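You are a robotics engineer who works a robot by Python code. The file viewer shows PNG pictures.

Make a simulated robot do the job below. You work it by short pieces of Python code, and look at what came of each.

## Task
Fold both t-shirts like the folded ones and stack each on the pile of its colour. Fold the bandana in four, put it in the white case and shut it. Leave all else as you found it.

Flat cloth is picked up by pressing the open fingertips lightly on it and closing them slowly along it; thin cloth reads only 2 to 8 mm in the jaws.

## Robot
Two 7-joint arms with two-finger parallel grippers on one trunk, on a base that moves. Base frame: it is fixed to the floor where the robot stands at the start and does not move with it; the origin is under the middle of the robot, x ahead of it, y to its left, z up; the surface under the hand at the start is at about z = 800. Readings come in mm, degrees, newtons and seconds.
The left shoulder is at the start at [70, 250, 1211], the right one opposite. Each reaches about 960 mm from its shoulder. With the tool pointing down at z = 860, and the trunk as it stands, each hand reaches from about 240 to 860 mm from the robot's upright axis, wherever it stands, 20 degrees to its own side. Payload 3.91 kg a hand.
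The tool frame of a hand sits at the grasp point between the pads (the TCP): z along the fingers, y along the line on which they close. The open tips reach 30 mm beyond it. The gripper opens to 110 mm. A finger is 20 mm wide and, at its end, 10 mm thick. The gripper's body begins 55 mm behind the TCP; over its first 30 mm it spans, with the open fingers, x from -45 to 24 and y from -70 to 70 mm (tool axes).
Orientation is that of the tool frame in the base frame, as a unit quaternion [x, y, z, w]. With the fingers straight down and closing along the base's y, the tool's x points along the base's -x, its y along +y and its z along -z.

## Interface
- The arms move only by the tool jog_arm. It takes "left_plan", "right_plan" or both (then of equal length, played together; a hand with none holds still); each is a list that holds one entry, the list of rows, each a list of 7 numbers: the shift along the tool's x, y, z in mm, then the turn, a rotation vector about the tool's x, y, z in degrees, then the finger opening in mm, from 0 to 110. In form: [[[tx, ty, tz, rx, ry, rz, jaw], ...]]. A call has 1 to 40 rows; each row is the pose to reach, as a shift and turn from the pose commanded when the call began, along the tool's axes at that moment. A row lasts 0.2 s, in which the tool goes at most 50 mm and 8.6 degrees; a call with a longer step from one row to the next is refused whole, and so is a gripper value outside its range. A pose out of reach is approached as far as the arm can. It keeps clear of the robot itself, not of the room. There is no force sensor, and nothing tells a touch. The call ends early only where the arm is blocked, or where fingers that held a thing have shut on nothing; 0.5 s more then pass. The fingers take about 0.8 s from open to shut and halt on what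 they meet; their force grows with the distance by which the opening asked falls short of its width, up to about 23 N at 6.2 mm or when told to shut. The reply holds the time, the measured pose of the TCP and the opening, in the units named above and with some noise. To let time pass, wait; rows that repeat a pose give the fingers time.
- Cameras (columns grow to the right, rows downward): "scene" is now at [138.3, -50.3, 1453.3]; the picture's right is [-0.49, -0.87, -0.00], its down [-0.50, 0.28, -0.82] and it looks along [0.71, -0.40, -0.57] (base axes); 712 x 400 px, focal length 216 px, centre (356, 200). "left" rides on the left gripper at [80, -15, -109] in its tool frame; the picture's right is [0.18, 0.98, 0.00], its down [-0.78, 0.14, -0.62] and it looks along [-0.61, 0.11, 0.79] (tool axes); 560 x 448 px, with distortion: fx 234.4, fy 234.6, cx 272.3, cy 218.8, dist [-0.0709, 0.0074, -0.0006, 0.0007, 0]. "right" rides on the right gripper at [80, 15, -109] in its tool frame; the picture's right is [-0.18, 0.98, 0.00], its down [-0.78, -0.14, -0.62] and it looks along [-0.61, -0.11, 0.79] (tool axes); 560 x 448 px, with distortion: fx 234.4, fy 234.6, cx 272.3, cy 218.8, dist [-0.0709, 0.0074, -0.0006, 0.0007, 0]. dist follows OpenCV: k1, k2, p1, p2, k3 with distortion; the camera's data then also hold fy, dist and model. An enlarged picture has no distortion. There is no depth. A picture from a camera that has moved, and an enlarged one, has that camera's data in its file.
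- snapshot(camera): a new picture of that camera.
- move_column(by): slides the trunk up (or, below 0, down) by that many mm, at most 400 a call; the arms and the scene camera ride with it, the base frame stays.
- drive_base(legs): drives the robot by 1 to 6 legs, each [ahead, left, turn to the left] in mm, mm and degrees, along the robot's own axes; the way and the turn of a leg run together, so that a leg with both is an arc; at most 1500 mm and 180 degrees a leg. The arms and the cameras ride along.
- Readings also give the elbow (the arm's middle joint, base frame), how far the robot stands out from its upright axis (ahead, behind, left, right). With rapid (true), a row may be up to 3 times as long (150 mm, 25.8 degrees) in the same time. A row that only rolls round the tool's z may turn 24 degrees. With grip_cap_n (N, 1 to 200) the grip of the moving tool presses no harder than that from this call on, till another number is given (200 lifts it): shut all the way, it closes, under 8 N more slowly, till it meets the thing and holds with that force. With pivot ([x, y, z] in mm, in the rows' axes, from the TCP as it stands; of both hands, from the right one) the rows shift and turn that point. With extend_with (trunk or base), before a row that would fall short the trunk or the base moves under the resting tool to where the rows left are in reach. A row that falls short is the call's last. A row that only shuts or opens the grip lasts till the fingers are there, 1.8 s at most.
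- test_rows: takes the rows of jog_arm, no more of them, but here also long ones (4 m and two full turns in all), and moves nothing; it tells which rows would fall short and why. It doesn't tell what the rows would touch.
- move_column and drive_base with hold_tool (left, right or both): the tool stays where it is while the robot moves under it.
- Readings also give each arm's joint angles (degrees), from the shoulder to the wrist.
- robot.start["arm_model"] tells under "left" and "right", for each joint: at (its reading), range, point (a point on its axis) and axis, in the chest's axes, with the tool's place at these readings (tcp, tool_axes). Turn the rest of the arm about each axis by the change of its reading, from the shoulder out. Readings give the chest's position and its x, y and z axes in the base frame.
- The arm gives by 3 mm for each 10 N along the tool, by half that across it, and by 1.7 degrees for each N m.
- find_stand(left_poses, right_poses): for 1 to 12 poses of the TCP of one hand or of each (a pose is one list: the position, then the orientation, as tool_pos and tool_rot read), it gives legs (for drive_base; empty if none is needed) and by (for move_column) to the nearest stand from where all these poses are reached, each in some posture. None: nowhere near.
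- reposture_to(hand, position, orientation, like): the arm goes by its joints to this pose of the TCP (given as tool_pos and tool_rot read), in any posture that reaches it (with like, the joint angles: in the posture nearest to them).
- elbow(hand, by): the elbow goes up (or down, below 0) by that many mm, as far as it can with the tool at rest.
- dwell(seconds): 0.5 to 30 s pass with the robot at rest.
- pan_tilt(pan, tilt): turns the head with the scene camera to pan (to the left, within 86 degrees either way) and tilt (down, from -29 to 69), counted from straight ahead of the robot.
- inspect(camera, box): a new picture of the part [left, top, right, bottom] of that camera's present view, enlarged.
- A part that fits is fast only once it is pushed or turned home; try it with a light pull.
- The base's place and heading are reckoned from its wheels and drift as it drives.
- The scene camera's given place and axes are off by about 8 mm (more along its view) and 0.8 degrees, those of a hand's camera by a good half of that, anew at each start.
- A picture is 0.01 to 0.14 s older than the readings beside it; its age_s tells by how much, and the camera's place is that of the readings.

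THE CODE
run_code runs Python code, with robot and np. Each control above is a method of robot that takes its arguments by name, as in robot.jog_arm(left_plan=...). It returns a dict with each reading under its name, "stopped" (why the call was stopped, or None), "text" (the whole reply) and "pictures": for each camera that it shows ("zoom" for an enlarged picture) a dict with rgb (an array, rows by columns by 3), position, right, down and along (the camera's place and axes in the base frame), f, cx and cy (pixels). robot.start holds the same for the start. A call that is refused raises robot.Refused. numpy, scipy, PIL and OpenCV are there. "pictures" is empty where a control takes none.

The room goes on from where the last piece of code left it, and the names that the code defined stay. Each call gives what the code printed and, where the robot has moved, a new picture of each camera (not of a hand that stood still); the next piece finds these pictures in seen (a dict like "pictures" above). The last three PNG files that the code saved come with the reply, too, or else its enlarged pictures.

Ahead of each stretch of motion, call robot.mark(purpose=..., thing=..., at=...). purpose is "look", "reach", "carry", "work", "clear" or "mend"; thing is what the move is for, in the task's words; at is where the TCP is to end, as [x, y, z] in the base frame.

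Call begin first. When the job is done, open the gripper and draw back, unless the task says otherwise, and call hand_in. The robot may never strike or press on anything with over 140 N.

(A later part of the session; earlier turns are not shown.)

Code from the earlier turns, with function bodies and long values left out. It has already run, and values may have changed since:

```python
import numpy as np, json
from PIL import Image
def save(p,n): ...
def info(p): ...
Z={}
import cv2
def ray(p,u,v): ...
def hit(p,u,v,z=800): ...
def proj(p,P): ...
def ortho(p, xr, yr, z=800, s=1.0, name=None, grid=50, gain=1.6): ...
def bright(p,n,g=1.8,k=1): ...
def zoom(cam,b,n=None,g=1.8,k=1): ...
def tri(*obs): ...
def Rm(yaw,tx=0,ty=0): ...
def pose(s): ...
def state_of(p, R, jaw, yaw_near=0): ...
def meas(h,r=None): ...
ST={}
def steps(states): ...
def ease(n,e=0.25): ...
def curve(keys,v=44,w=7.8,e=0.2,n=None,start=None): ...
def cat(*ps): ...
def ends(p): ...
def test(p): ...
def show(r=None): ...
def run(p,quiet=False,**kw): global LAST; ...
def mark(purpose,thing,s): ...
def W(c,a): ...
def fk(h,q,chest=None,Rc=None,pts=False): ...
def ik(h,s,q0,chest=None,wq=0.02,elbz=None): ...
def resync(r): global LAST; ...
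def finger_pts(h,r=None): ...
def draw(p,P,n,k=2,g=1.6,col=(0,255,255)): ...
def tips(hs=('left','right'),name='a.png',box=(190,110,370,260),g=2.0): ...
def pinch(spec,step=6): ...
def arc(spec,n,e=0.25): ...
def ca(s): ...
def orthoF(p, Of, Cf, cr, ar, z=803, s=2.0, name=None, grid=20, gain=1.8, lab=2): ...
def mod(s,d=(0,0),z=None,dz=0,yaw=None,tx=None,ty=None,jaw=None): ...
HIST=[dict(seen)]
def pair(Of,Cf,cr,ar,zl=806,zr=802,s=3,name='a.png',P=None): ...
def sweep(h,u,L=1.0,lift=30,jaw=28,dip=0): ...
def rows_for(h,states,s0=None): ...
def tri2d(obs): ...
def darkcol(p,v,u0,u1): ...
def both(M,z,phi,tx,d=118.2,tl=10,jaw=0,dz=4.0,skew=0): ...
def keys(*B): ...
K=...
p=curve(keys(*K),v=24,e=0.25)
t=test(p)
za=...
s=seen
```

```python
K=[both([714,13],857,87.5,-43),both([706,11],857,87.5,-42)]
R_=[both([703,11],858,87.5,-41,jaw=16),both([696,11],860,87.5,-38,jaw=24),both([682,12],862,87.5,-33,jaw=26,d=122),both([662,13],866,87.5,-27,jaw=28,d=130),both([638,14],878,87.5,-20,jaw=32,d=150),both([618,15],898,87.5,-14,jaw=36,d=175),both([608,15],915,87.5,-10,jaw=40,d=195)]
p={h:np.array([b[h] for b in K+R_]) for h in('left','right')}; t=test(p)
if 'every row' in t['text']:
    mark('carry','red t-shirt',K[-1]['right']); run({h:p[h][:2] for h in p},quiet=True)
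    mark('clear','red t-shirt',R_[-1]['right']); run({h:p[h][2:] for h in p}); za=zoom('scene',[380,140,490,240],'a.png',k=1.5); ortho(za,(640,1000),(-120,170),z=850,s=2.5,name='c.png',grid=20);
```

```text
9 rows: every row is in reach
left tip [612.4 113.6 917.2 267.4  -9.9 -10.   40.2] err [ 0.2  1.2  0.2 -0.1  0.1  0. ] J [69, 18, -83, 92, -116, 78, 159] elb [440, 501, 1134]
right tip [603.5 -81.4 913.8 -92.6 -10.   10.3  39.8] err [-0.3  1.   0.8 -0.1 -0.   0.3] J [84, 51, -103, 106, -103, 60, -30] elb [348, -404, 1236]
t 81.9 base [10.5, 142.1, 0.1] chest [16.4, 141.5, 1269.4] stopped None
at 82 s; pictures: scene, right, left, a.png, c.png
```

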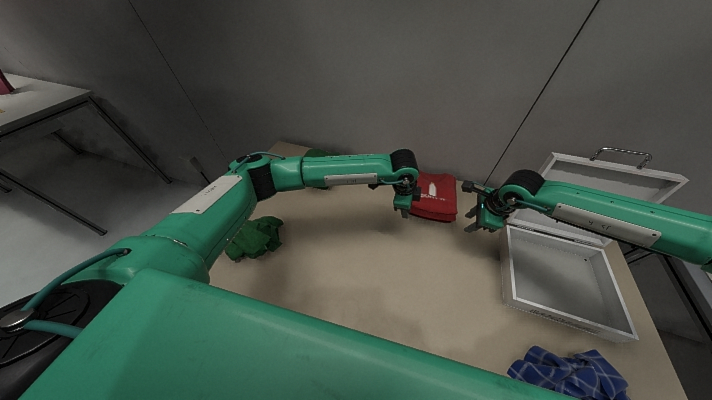

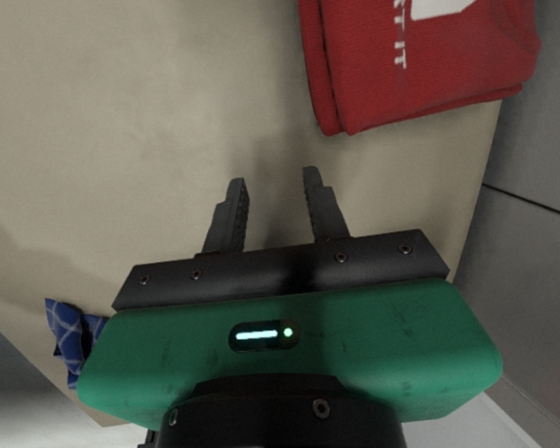

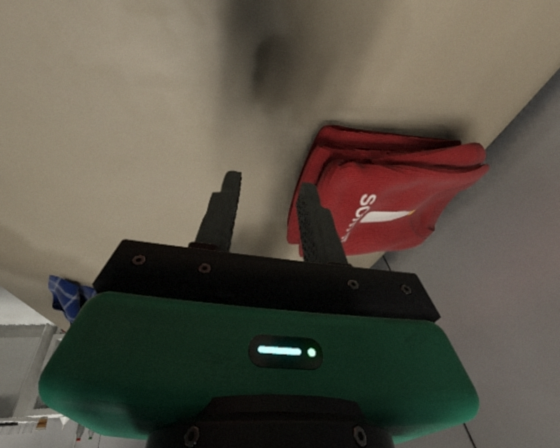

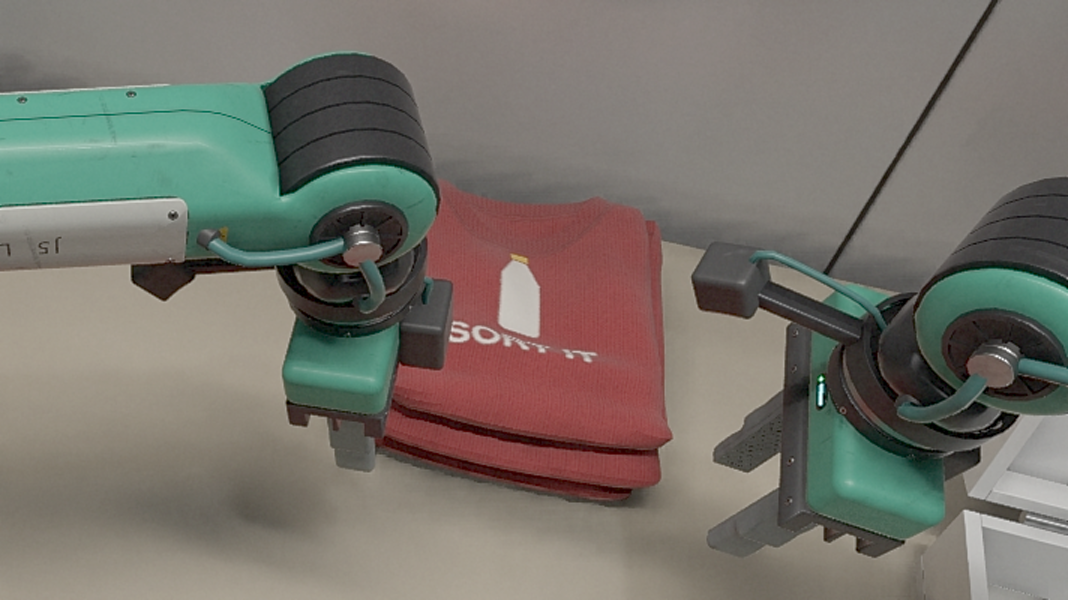

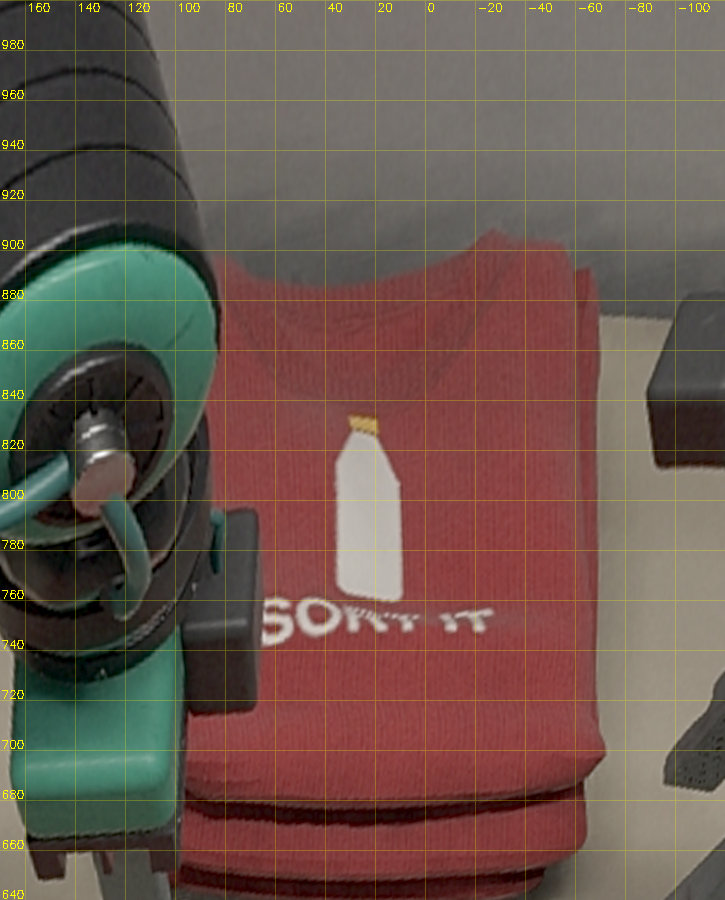

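```python
HIST.append(dict(seen))
mark('reach','green t-shirt',mod(ST['left'],(18,230)))
r=robot.drive_base(legs=[[18,230,0]]); resync(r); show()
sc=robot.snapshot(camera='scene')['pictures']['scene']
c=proj(sc,[440,620,815]); print(c)
zg=zoom('scene',[c[0]-62,c[1]-40,c[0]+62,c[1]+40],'a.png',g=2.2,k=1.8)
```

```text
left tip [628.2 340.6 916.8 267.7 -10.1  -9.8  40.2] err [0. 0. 0. 0. 0. 0.] J [69, 18, -83, 92, -116, 78, 159] elb [455, 727, 1134]
right tip [620.  145.2 914.1 -92.3 -10.1  10.3  39.8] err [0. 0. 0. 0. 0. 0.] J [84, 51, -103, 106, -103, 60, -30] elb [367, -178, 1237]
t 84.3 base [24.8, 369.8, 0.7] chest [32.0, 365.5, 1269.2] stopped None
[312.1 253.1]
at 84 s; pictures: scene, right, left, a.png
```

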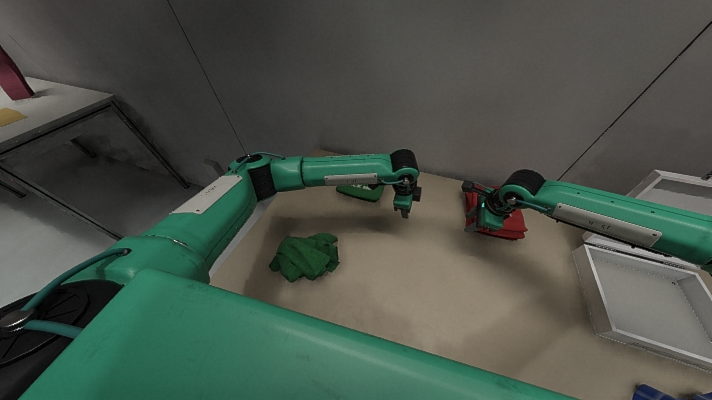

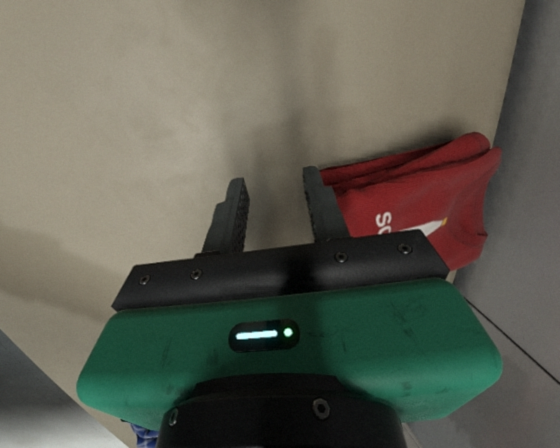

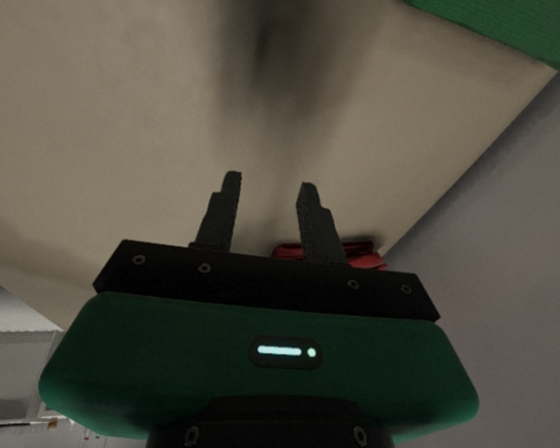

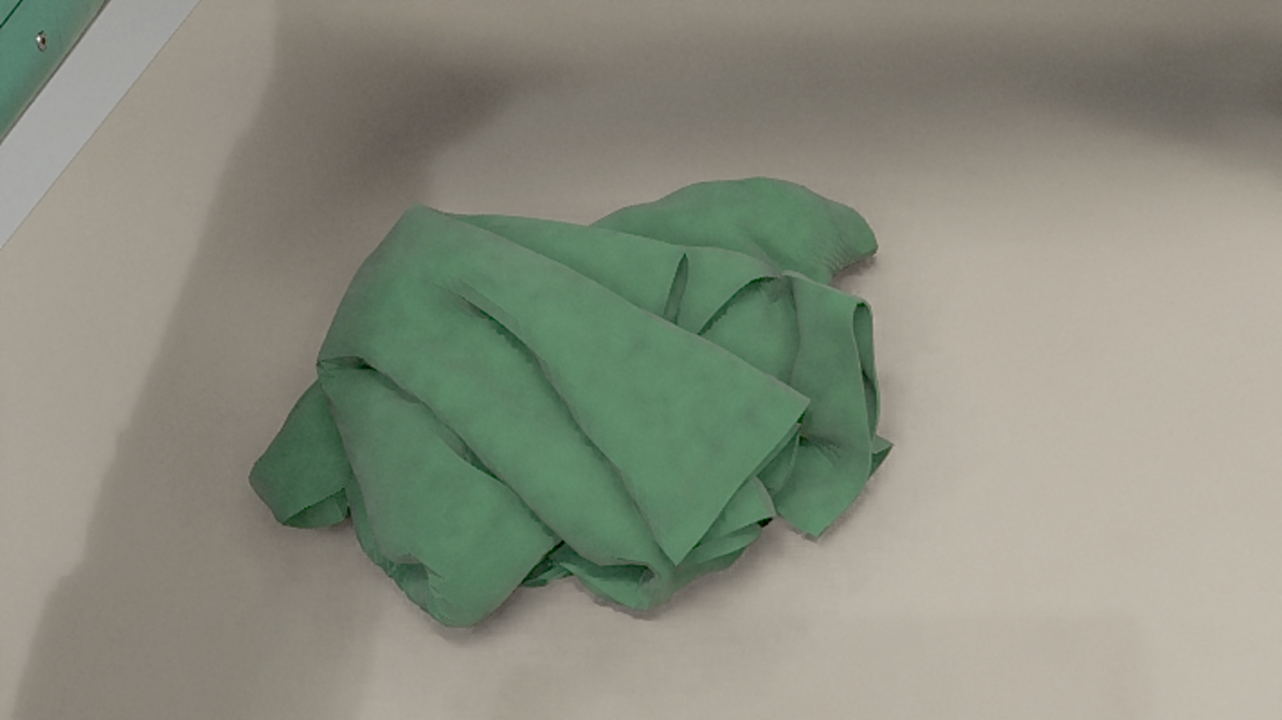

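```python
HIST.append(dict(seen))
def enh(p,n,k=1.8,clip=2.5):
    lab=cv2.cvtColor(np.clip(255*(p['rgb']/255.)**(1/1.8),0,255).astype(np.uint8),cv2.COLOR_RGB2LAB)
    lab[...,0]=cv2.createCLAHE(clip,(4,4)).apply(lab[...,0])
    im=cv2.resize(cv2.cvtColor(lab,cv2.COLOR_LAB2RGB),None,fx=k,fy=k,interpolation=cv2.INTER_CUBIC); Image.fromarray(im).save(n)
zg1=zoom('scene',[262,228,346,286]); enh(zg1,'a.png',k=2)
ortho(zg1,(300,580),(480,790),z=830,s=3,name='b.png',grid=20,gain=2.2)
enh(HIST[5]['right'] if False else [h for h in HIST if abs(h['right']['position'][1]-390)<40][0]['right'],'c.png',k=2)
```

```text
at 84 s; pictures: a.png, b.png, c.png
```

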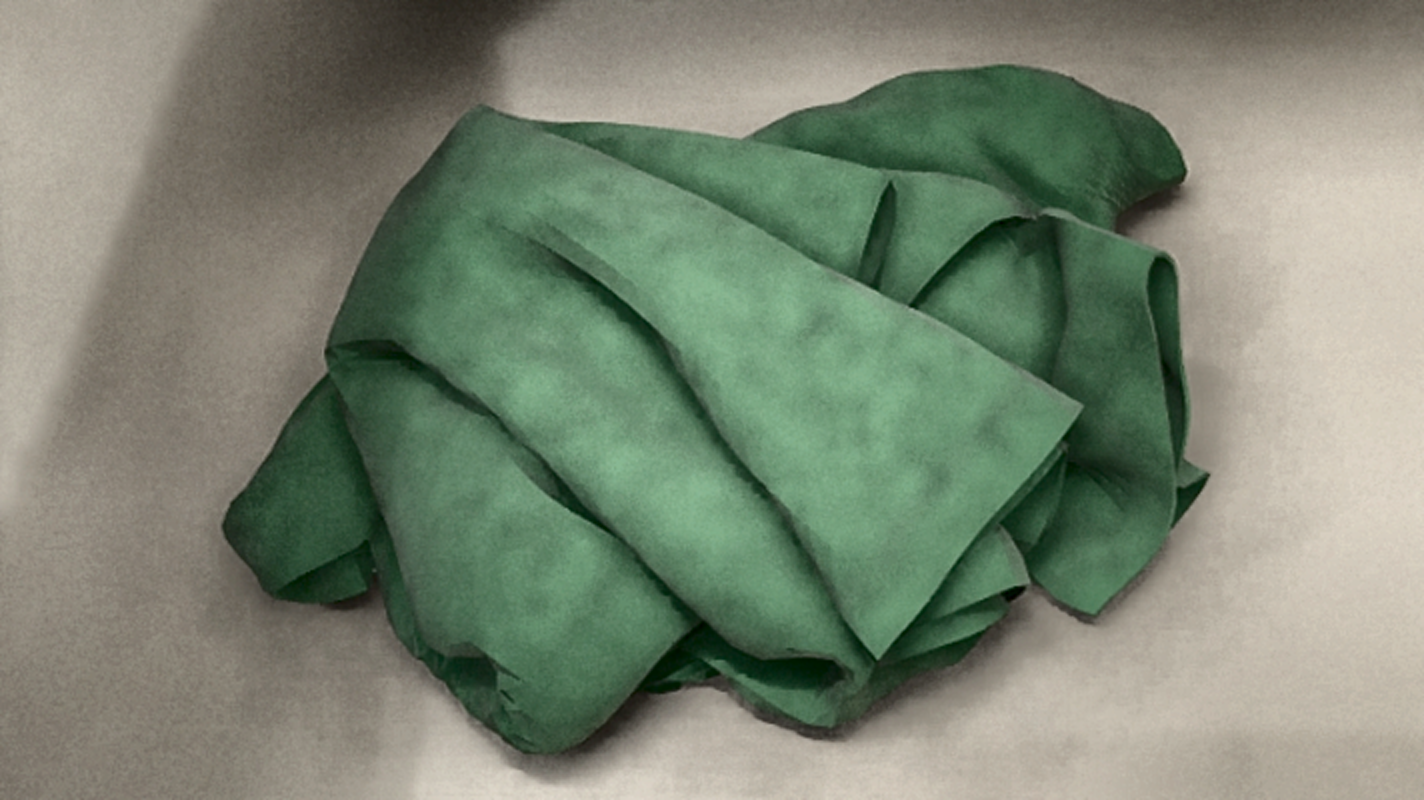

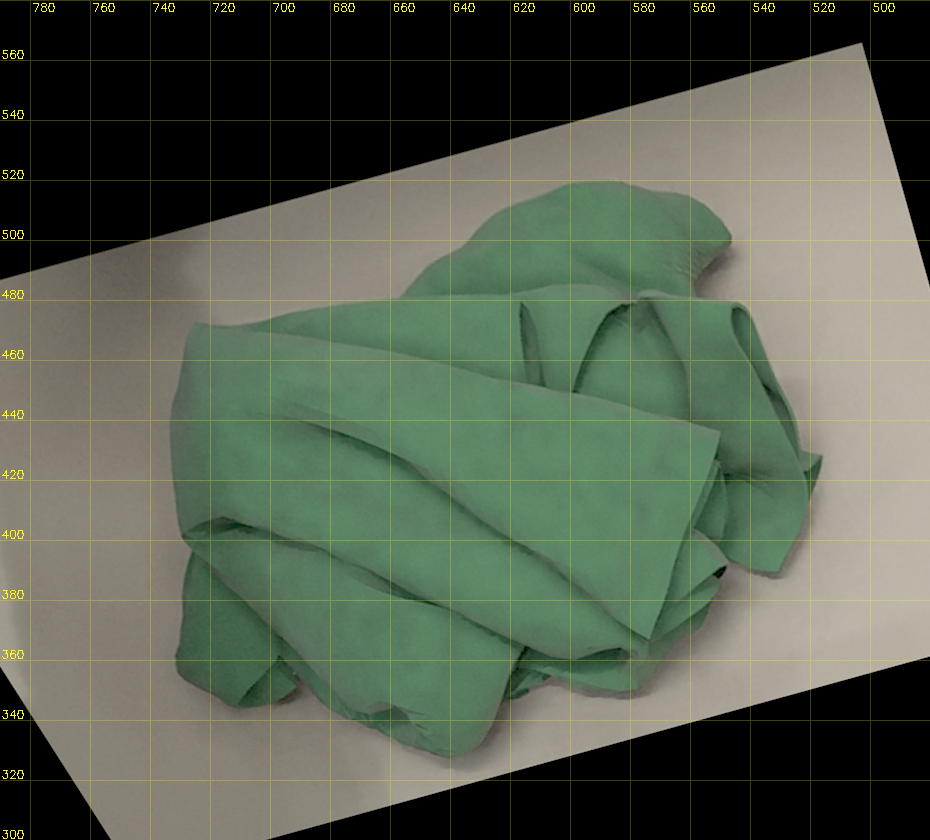

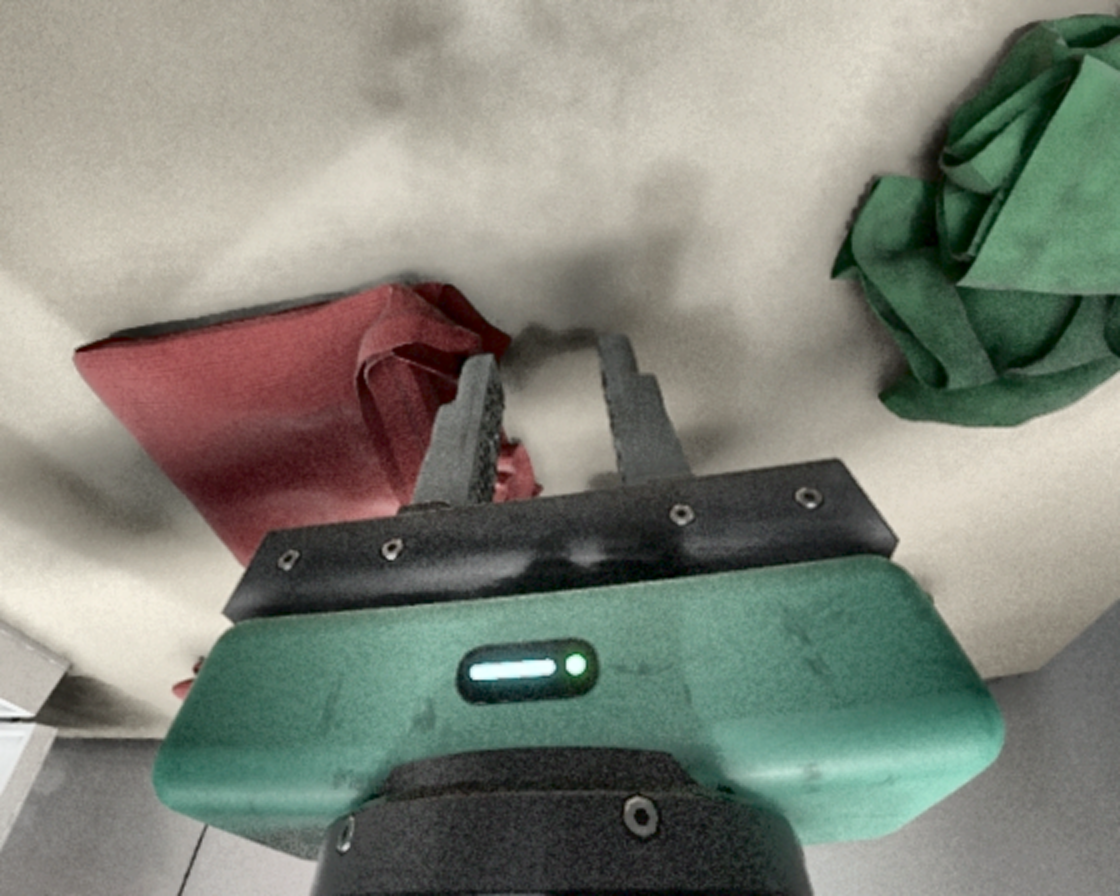

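```python
pr=[h for h in HIST if abs(h['right']['position'][1]-390)<40][0]['right']; zg0=Z['green']
print('c1',tri((zg1,1082/2,405/2),(pr,962/2,287/2),(zg0,408,210)),tri((zg1,1082/2,405/2),(pr,962/2,287/2)))
print('c2',tri((zg1,878/2,658/2),(pr,1085/2,55/2),(zg0,307,285)))
print('c3',tri((zg1,1209/2,474/2),(pr,832/2,277/2),(zg0,471,243)))
print('c4',tri((zg1,1095/2,615/2),(pr,878/2,178/2),(zg0,413,286)))
print('c5',tri((zg1,1160/2,255/2),(pr,940/2,388/2),(zg0,438,162)))
print('c6',tri((zg1,1062/2,447/2),(pr,970/2,258/2),(zg0,408,223)))
enh(zg0,'a.png',k=2)
```

```text
c1 (array([438.3, 551.4, 826.1]), [0.6, 4.0, 3.7]) (array([433.6, 548.9, 835.3]), [0.3, 0.3])
c2 (array([366.6, 572.6, 830.3]), [1.0, 2.8, 3.0])
c3 (array([447.7, 526.3, 778.8]), [0.8, 1.6, 0.9])
c4 (array([403.6, 539.9, 784.9]), [1.1, 1.5, 0.5])
c5 (array([472.4, 541.8, 842.4]), [0.4, 3.2, 3.2])
c6 (array([430.9, 554.3, 818.7]), [1.4, 6.8, 6.8])
at 84 s; pictures: a.png
```

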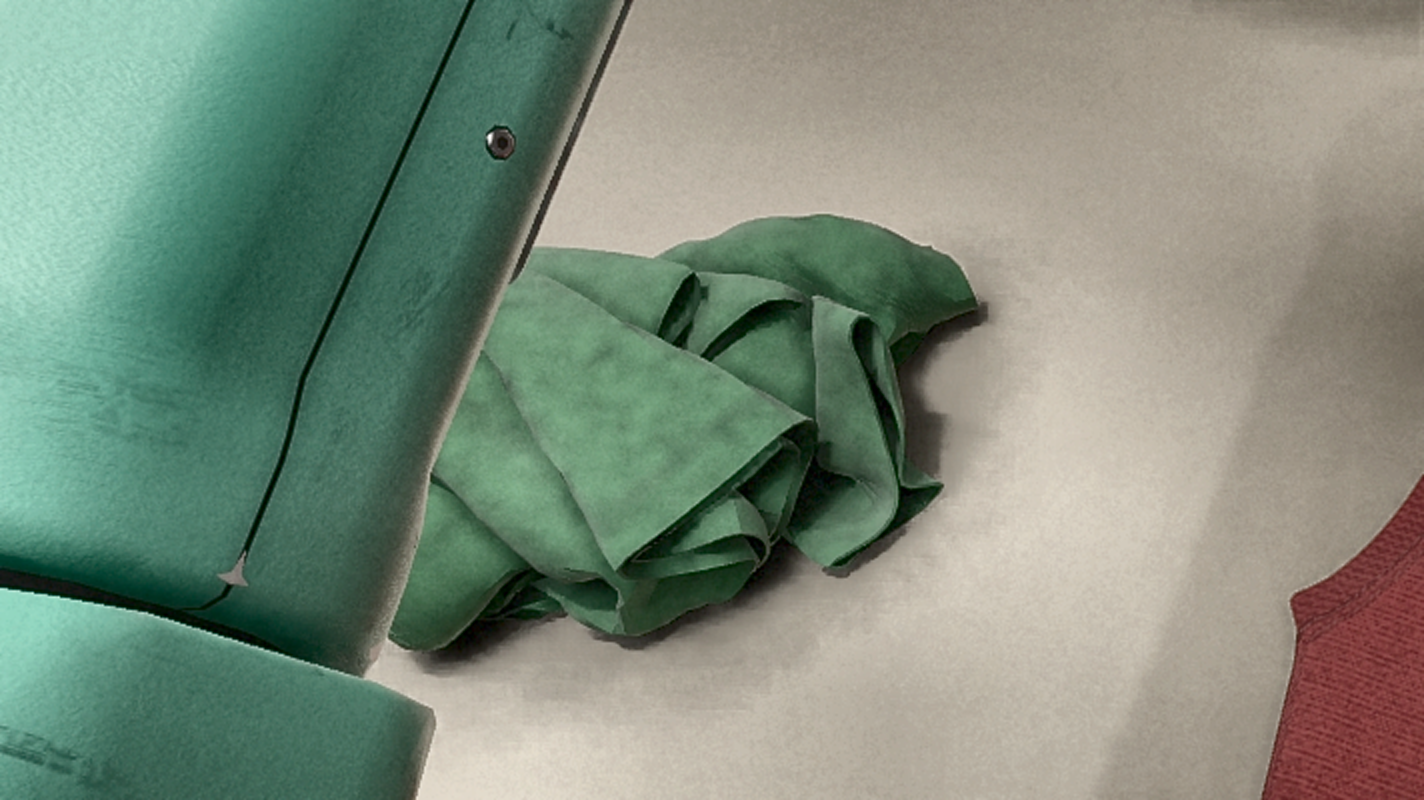

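```python
c2=np.array([366,573,836.])
Rg=Rm(-60,-45,0); print(Rg[:,2]*10)
pre=np.r_[c2-75*Rg[:,2],-60,-45,0,34]
p=curve({'right':[[470,330,950,-78,-25,4,36],pre],'left':[[600,540,1020,267,-4,-35,50],[520,720,1080,267,0,-60,60]]})
t=test(p)
test(cat(p,curve({'right':[np.r_[c2+22*Rg[:,2],-60,-45,0,34]],'left':[p['left'][-1]]},start=ends(p))))
if 'every row' in t['text']:
    mark('reach','green t-shirt',pre); run(p); enh(zoom('right',[150,20,420,240]),'a.png',k=2)
```

```text
[ 6.1  3.5 -7.1]
15 rows: right hand would fall short: row 13, 14, 15 (row 13: the arm would meet the robot's body; short by 27.0 mm and 3.0 degrees; the last pose is in reach with the trunk moved by 50.0 mm; with extend_with the robot looks for a place from which the rows are in reach)
18 rows: right hand would fall short: row 13, 14, 15, 16 (row 13: the arm would meet the robot's body; short by 27.0 mm and 3.0 degrees; another posture of the arm reaches the last pose; with extend_with the robot looks for a place from which the rows are in reach)
at 84 s; pictures: scene
```

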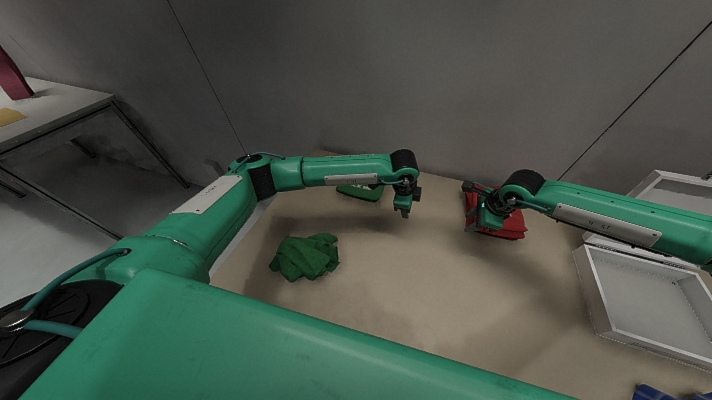

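```python
for yw,tx in((-45,-42),(-35,-42),(-25,-42)):
    Rg=Rm(yw,tx,0)
    pre=np.r_[c2-65*Rg[:,2]+[6,0,0],yw,tx,0,34]
    p=curve({'right':[[480,340,950,-70,-25,4,36],pre],'left':[[600,540,1020,267,-4,-35,50],[520,720,1080,267,0,-60,60]]})
    t=test(cat(p,curve({'right':[np.r_[c2+22*Rg[:,2],yw,tx,0,34]],'left':[p['left'][-1]]},start=ends(p))))
    if 'every row' in t['text']:
        print(yw); mark('reach','green t-shirt',pre); run(p); enh(zoom('right',[150,20,420,240]),'a.png',k=2); break
```

```text
18 rows: every row is in reach
-45
left tip [ 520.7  719.8 1079.3  267.1    0.   -60.3   59.3] err [ 0.7 -0.2 -0.7  0.1  0.  -0.3] J [45, 78, -50, 100, -39, 75, 96] elb [170, 1006, 1210]
right tip [342.  543.2 883.3 -44.9 -41.6  -0.4  33.5] err [ 0.8  0.9 -1.   0.1  0.4 -0.4] J [70, -3, -117, 121, -164, 82, 5] elb [469, 162, 1123]
t 88.4 base [24.8, 369.7, 0.7] chest [30.6, 369.7, 1269.6] stopped None
at 88 s; pictures: scene, right, left, a.png
```

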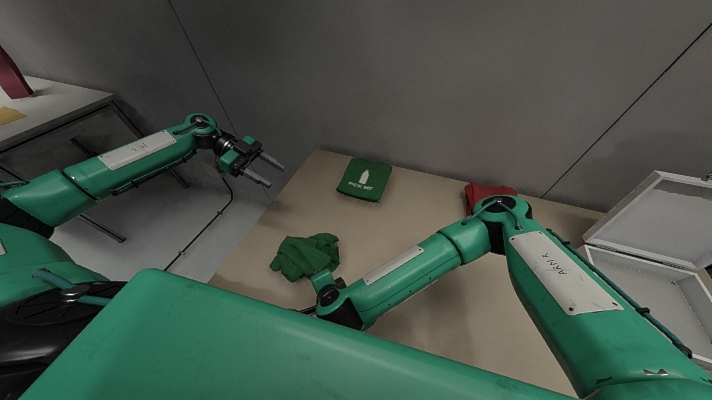

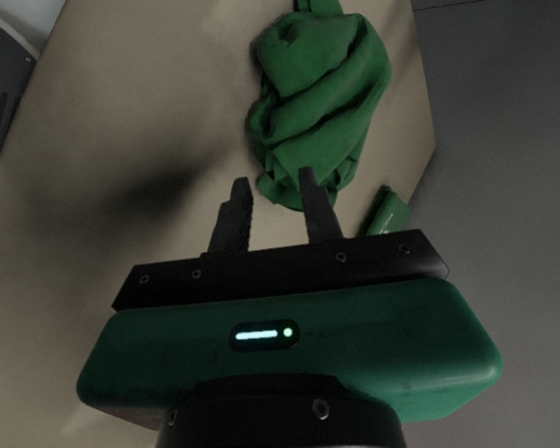

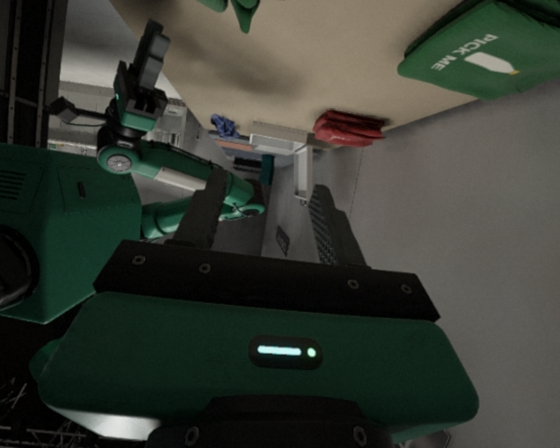

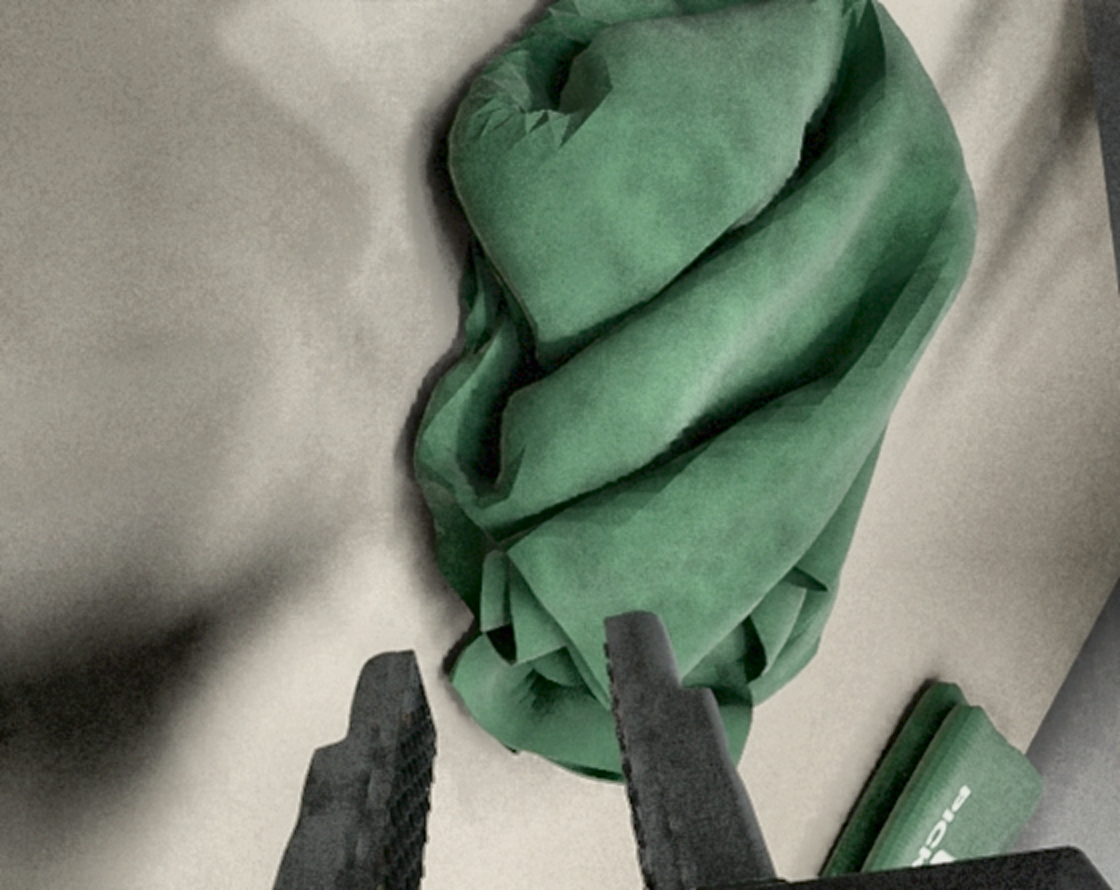

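```python
HIST.append(dict(seen))
zq=zoom('right',[150,20,420,240]); 
print('c2',tri((zq,508/2,550/2),(zg1,878/2,658/2)),tri((zq,508/2,550/2),(pr,1085/2,55/2)),tri((zq,508/2,550/2),(zg0,310,285)))
print('pleat',tri((zq,514/2,663/2),(zg1,1028/2,585/2)),tri((zq,482/2,628/2),(zg1,1008/2,605/2)))
print('fold tip',tri((zq,500/2,470/2),(zg1,838/2,665/2)))
enh(zoom('right',[235,115,315,190]),'a.png',k=2)
enh(zoom('scene',[295,250,335,285]),'b.png',k=2)
```

```text
c2 (array([364. , 571.3, 841.1]), [0.8, 0.8]) (array([365. , 571.1, 837. ]), [2.7, 2.7]) (array([372.2, 572.9, 828.2]), [3.1, 3.1])
pleat (array([393.2, 549. , 827.6]), [1.3, 1.3]) (array([392.9, 555.2, 811.3]), [0.7, 0.7])
fold tip (array([365.2, 586.5, 825.6]), [3.5, 3.5])
at 88 s; pictures: a.png, b.png
```

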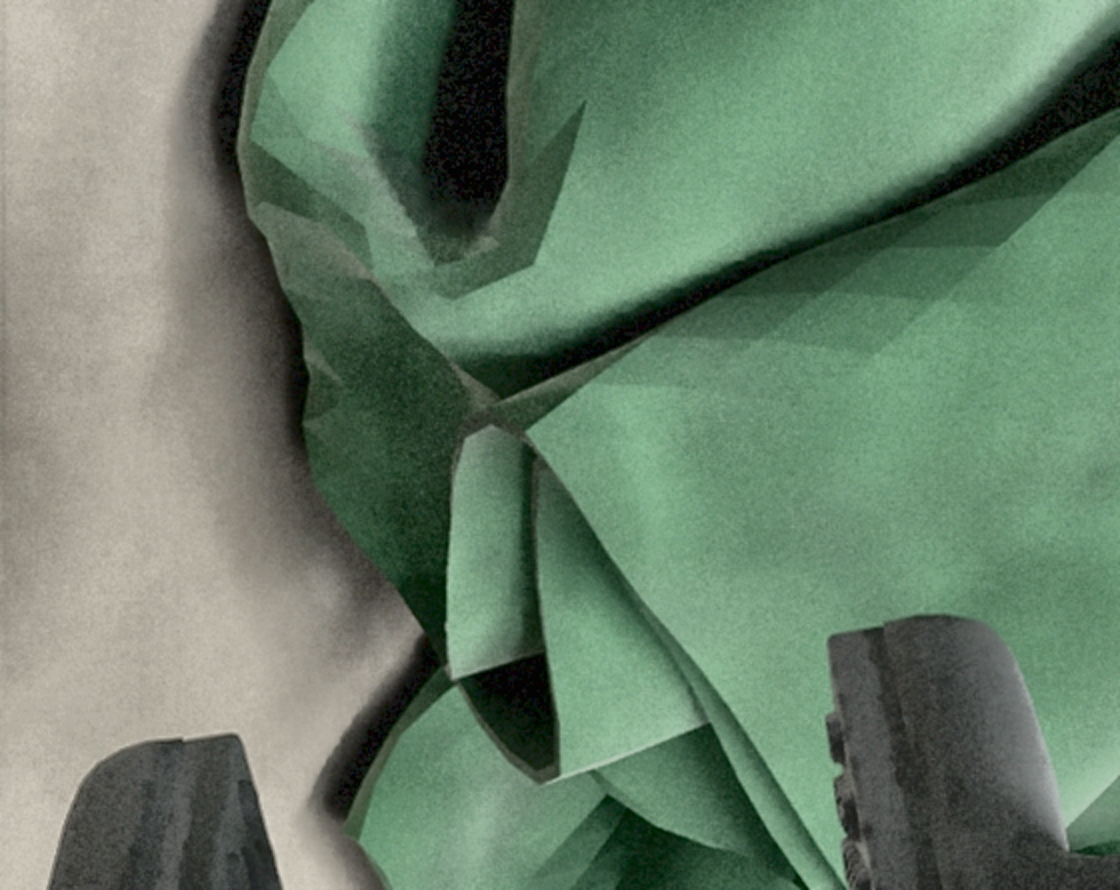

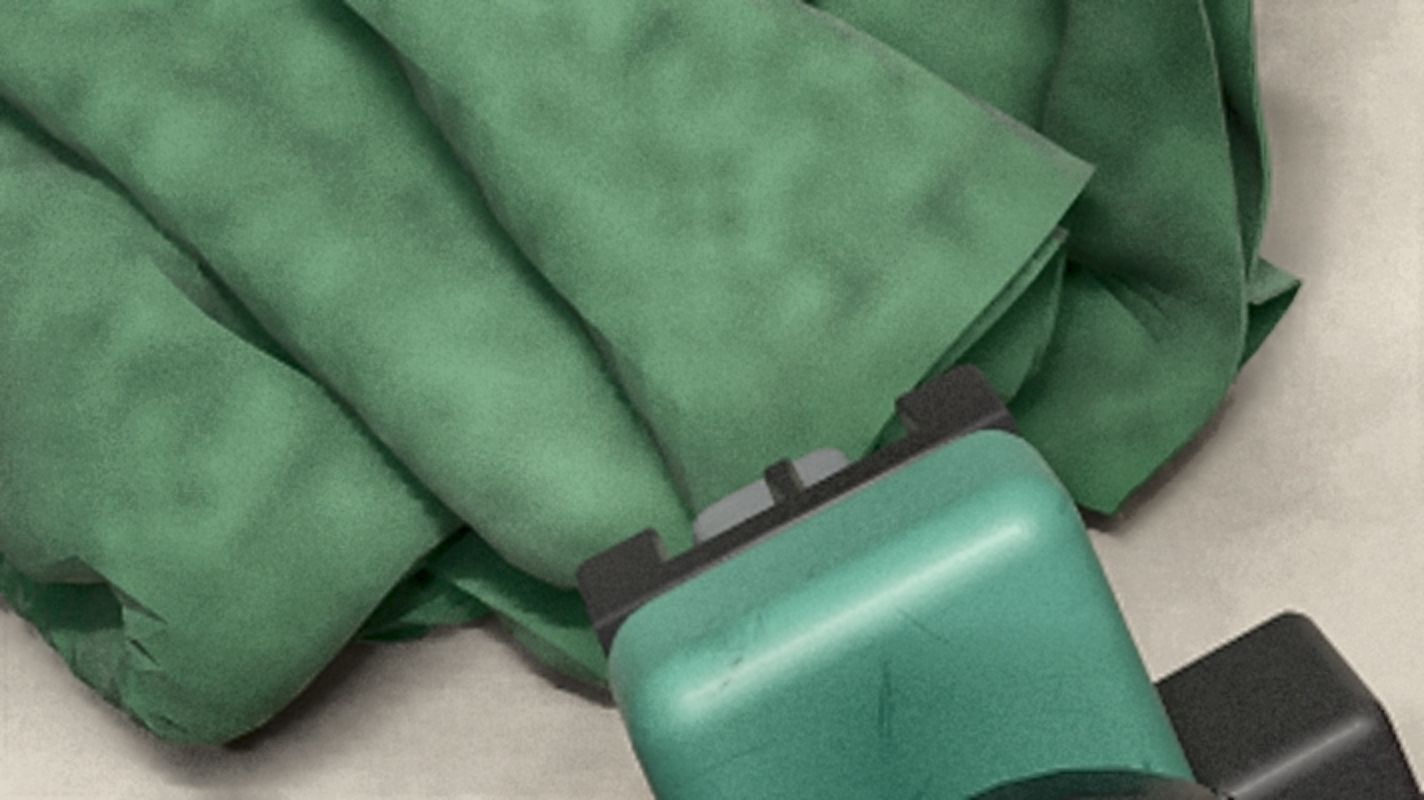

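```python
c2=np.array([364.5,571,839.]); u=np.array([.707,.707,0]); w=np.array([.707,-.707,0]); Rg=Rm(-45,-42,0)
def low(d,dz,jaw): return np.r_[c2+d*u+8*w+[0,0,dz]+jaw/2*Rg[:,1],-45,-42,0,jaw]
p=cat(curve({'right':[low(-10,2,32),low(-2,-6,32),low(16,-10,32)]},v=16,e=0.3),{'right':np.array([low(16,-10,j) for j in(24,16,8,0,0)])})
t=test(p)
if 'every row' in t['text']:
    mark('reach','green t-shirt',p['right'][-1]); run(p); enh(zoom('right',[200,90,360,230]),'a.png',k=2)
```

```text
13 rows: every row is in reach
left tip [ 520.8  720.1 1079.3  267.1   -0.1  -60.4   59.3] err [ 0.8  0.1 -0.7  0.1 -0.1 -0.4] J [45, 78, -50, 100, -39, 75, 96] elb [170, 1006, 1209]
right tip [382.3 576.7 828.1 -44.7 -41.8  -0.2   3.9] err [ 0.9  0.1 -0.9  0.3  0.2 -0.2] J [71, -7, -123, 109, -164, 70, 8] elb [469, 187, 1133]
t 91.2 base [24.8, 369.7, 0.7] chest [30.7, 370.0, 1269.2] stopped None
at 92 s; pictures: scene, right, a.png
```

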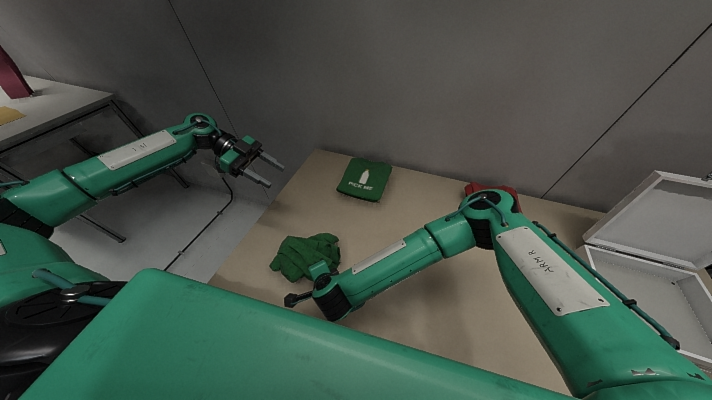

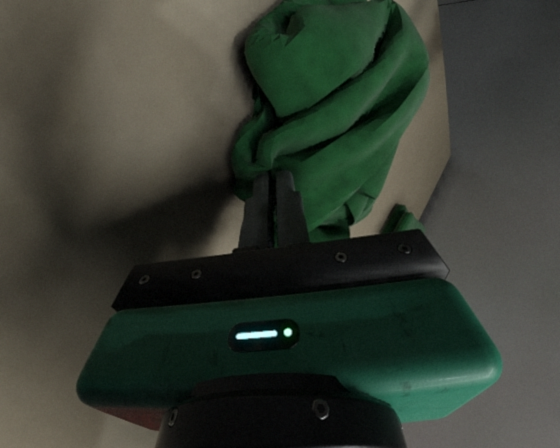

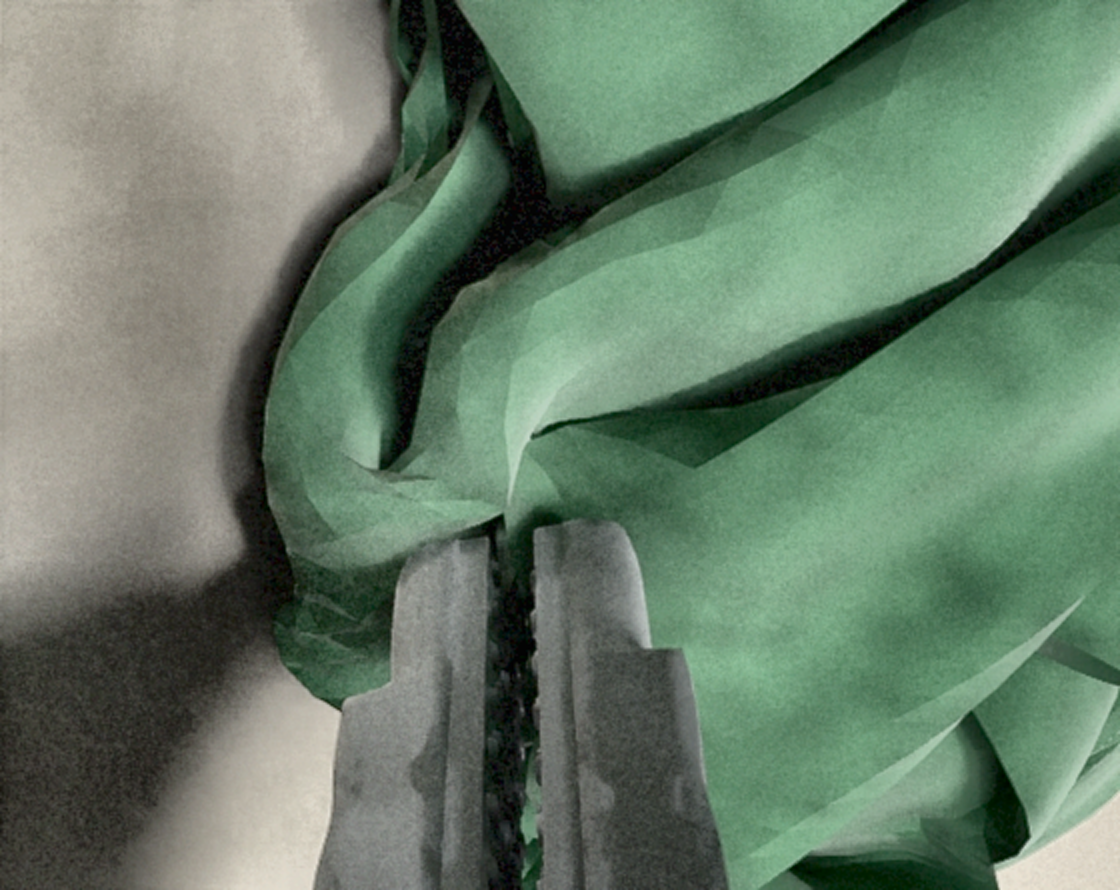

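```python
p=curve({'right':[[400,570,900,-45,-38,0,0],[480,470,1130,-55,-30,15,0],[520,400,1345,-70,-20,40,0]]},v=44)
t=test(p)
if 'every row' in t['text']:
    mark('work','green t-shirt',p['right'][-1]); run(p); robot.dwell(seconds=0.5) if False else None; enh(zoom('scene',[250,80,480,330]),'a.png',k=2)
```

```text
17 rows: every row is in reach
left tip [ 520.8  720.  1079.3  267.1    0.   -60.3   59.3] err [ 0.8 -0.  -0.7  0.1  0.  -0.3] J [45, 78, -49, 100, -39, 76, 96] elb [169, 1006, 1209]
right tip [ 519.6  401.5 1343.6  -70.1  -19.8   39.8    3.5] err [-0.4  1.5 -1.4 -0.1  0.2 -0.2] J [106, 34, -72, 107, -62, 67, -38] elb [429, -87, 1368]
t 96.5 base [24.8, 369.7, 0.7] chest [31.3, 368.7, 1269.2] stopped None
at 98 s; pictures: scene, right, a.png
```

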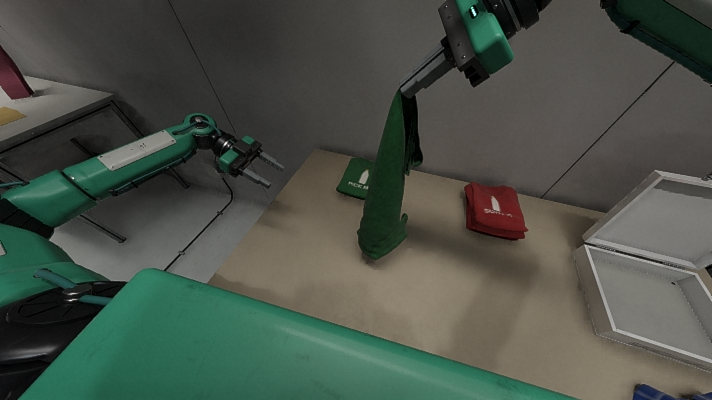

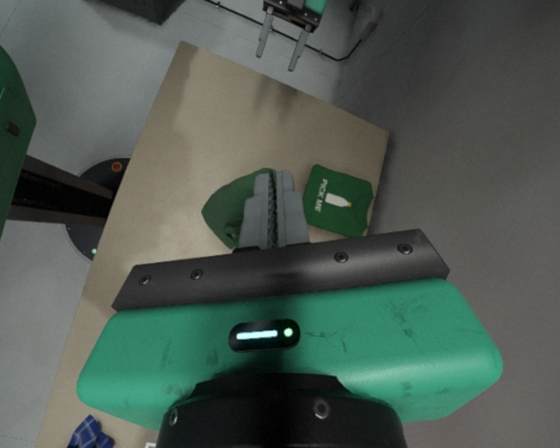

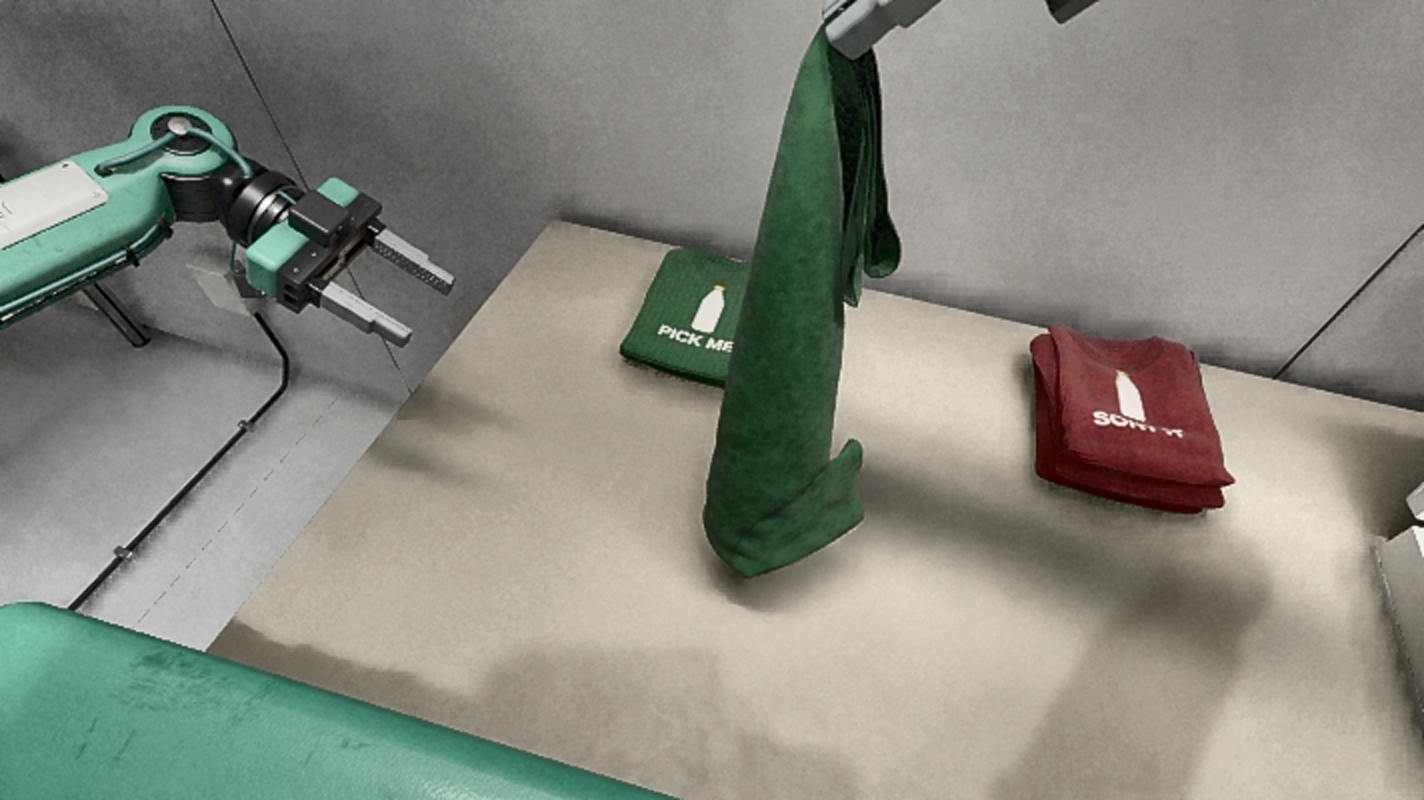

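```python
HIST.append(dict(seen))
zs1=zoom('scene',[365,80,455,185]); enh(zs1,'a.png',k=2.2,clip=4)
zs2=zoom('scene',[340,180,430,275]); enh(zs2,'b.png',k=2.2,clip=4)
sl_=robot.snapshot(camera='left')['pictures']['left']; enh(sl_,'c.png',k=2)
```

```text
at 103 s; pictures: a.png, b.png, c.png
```

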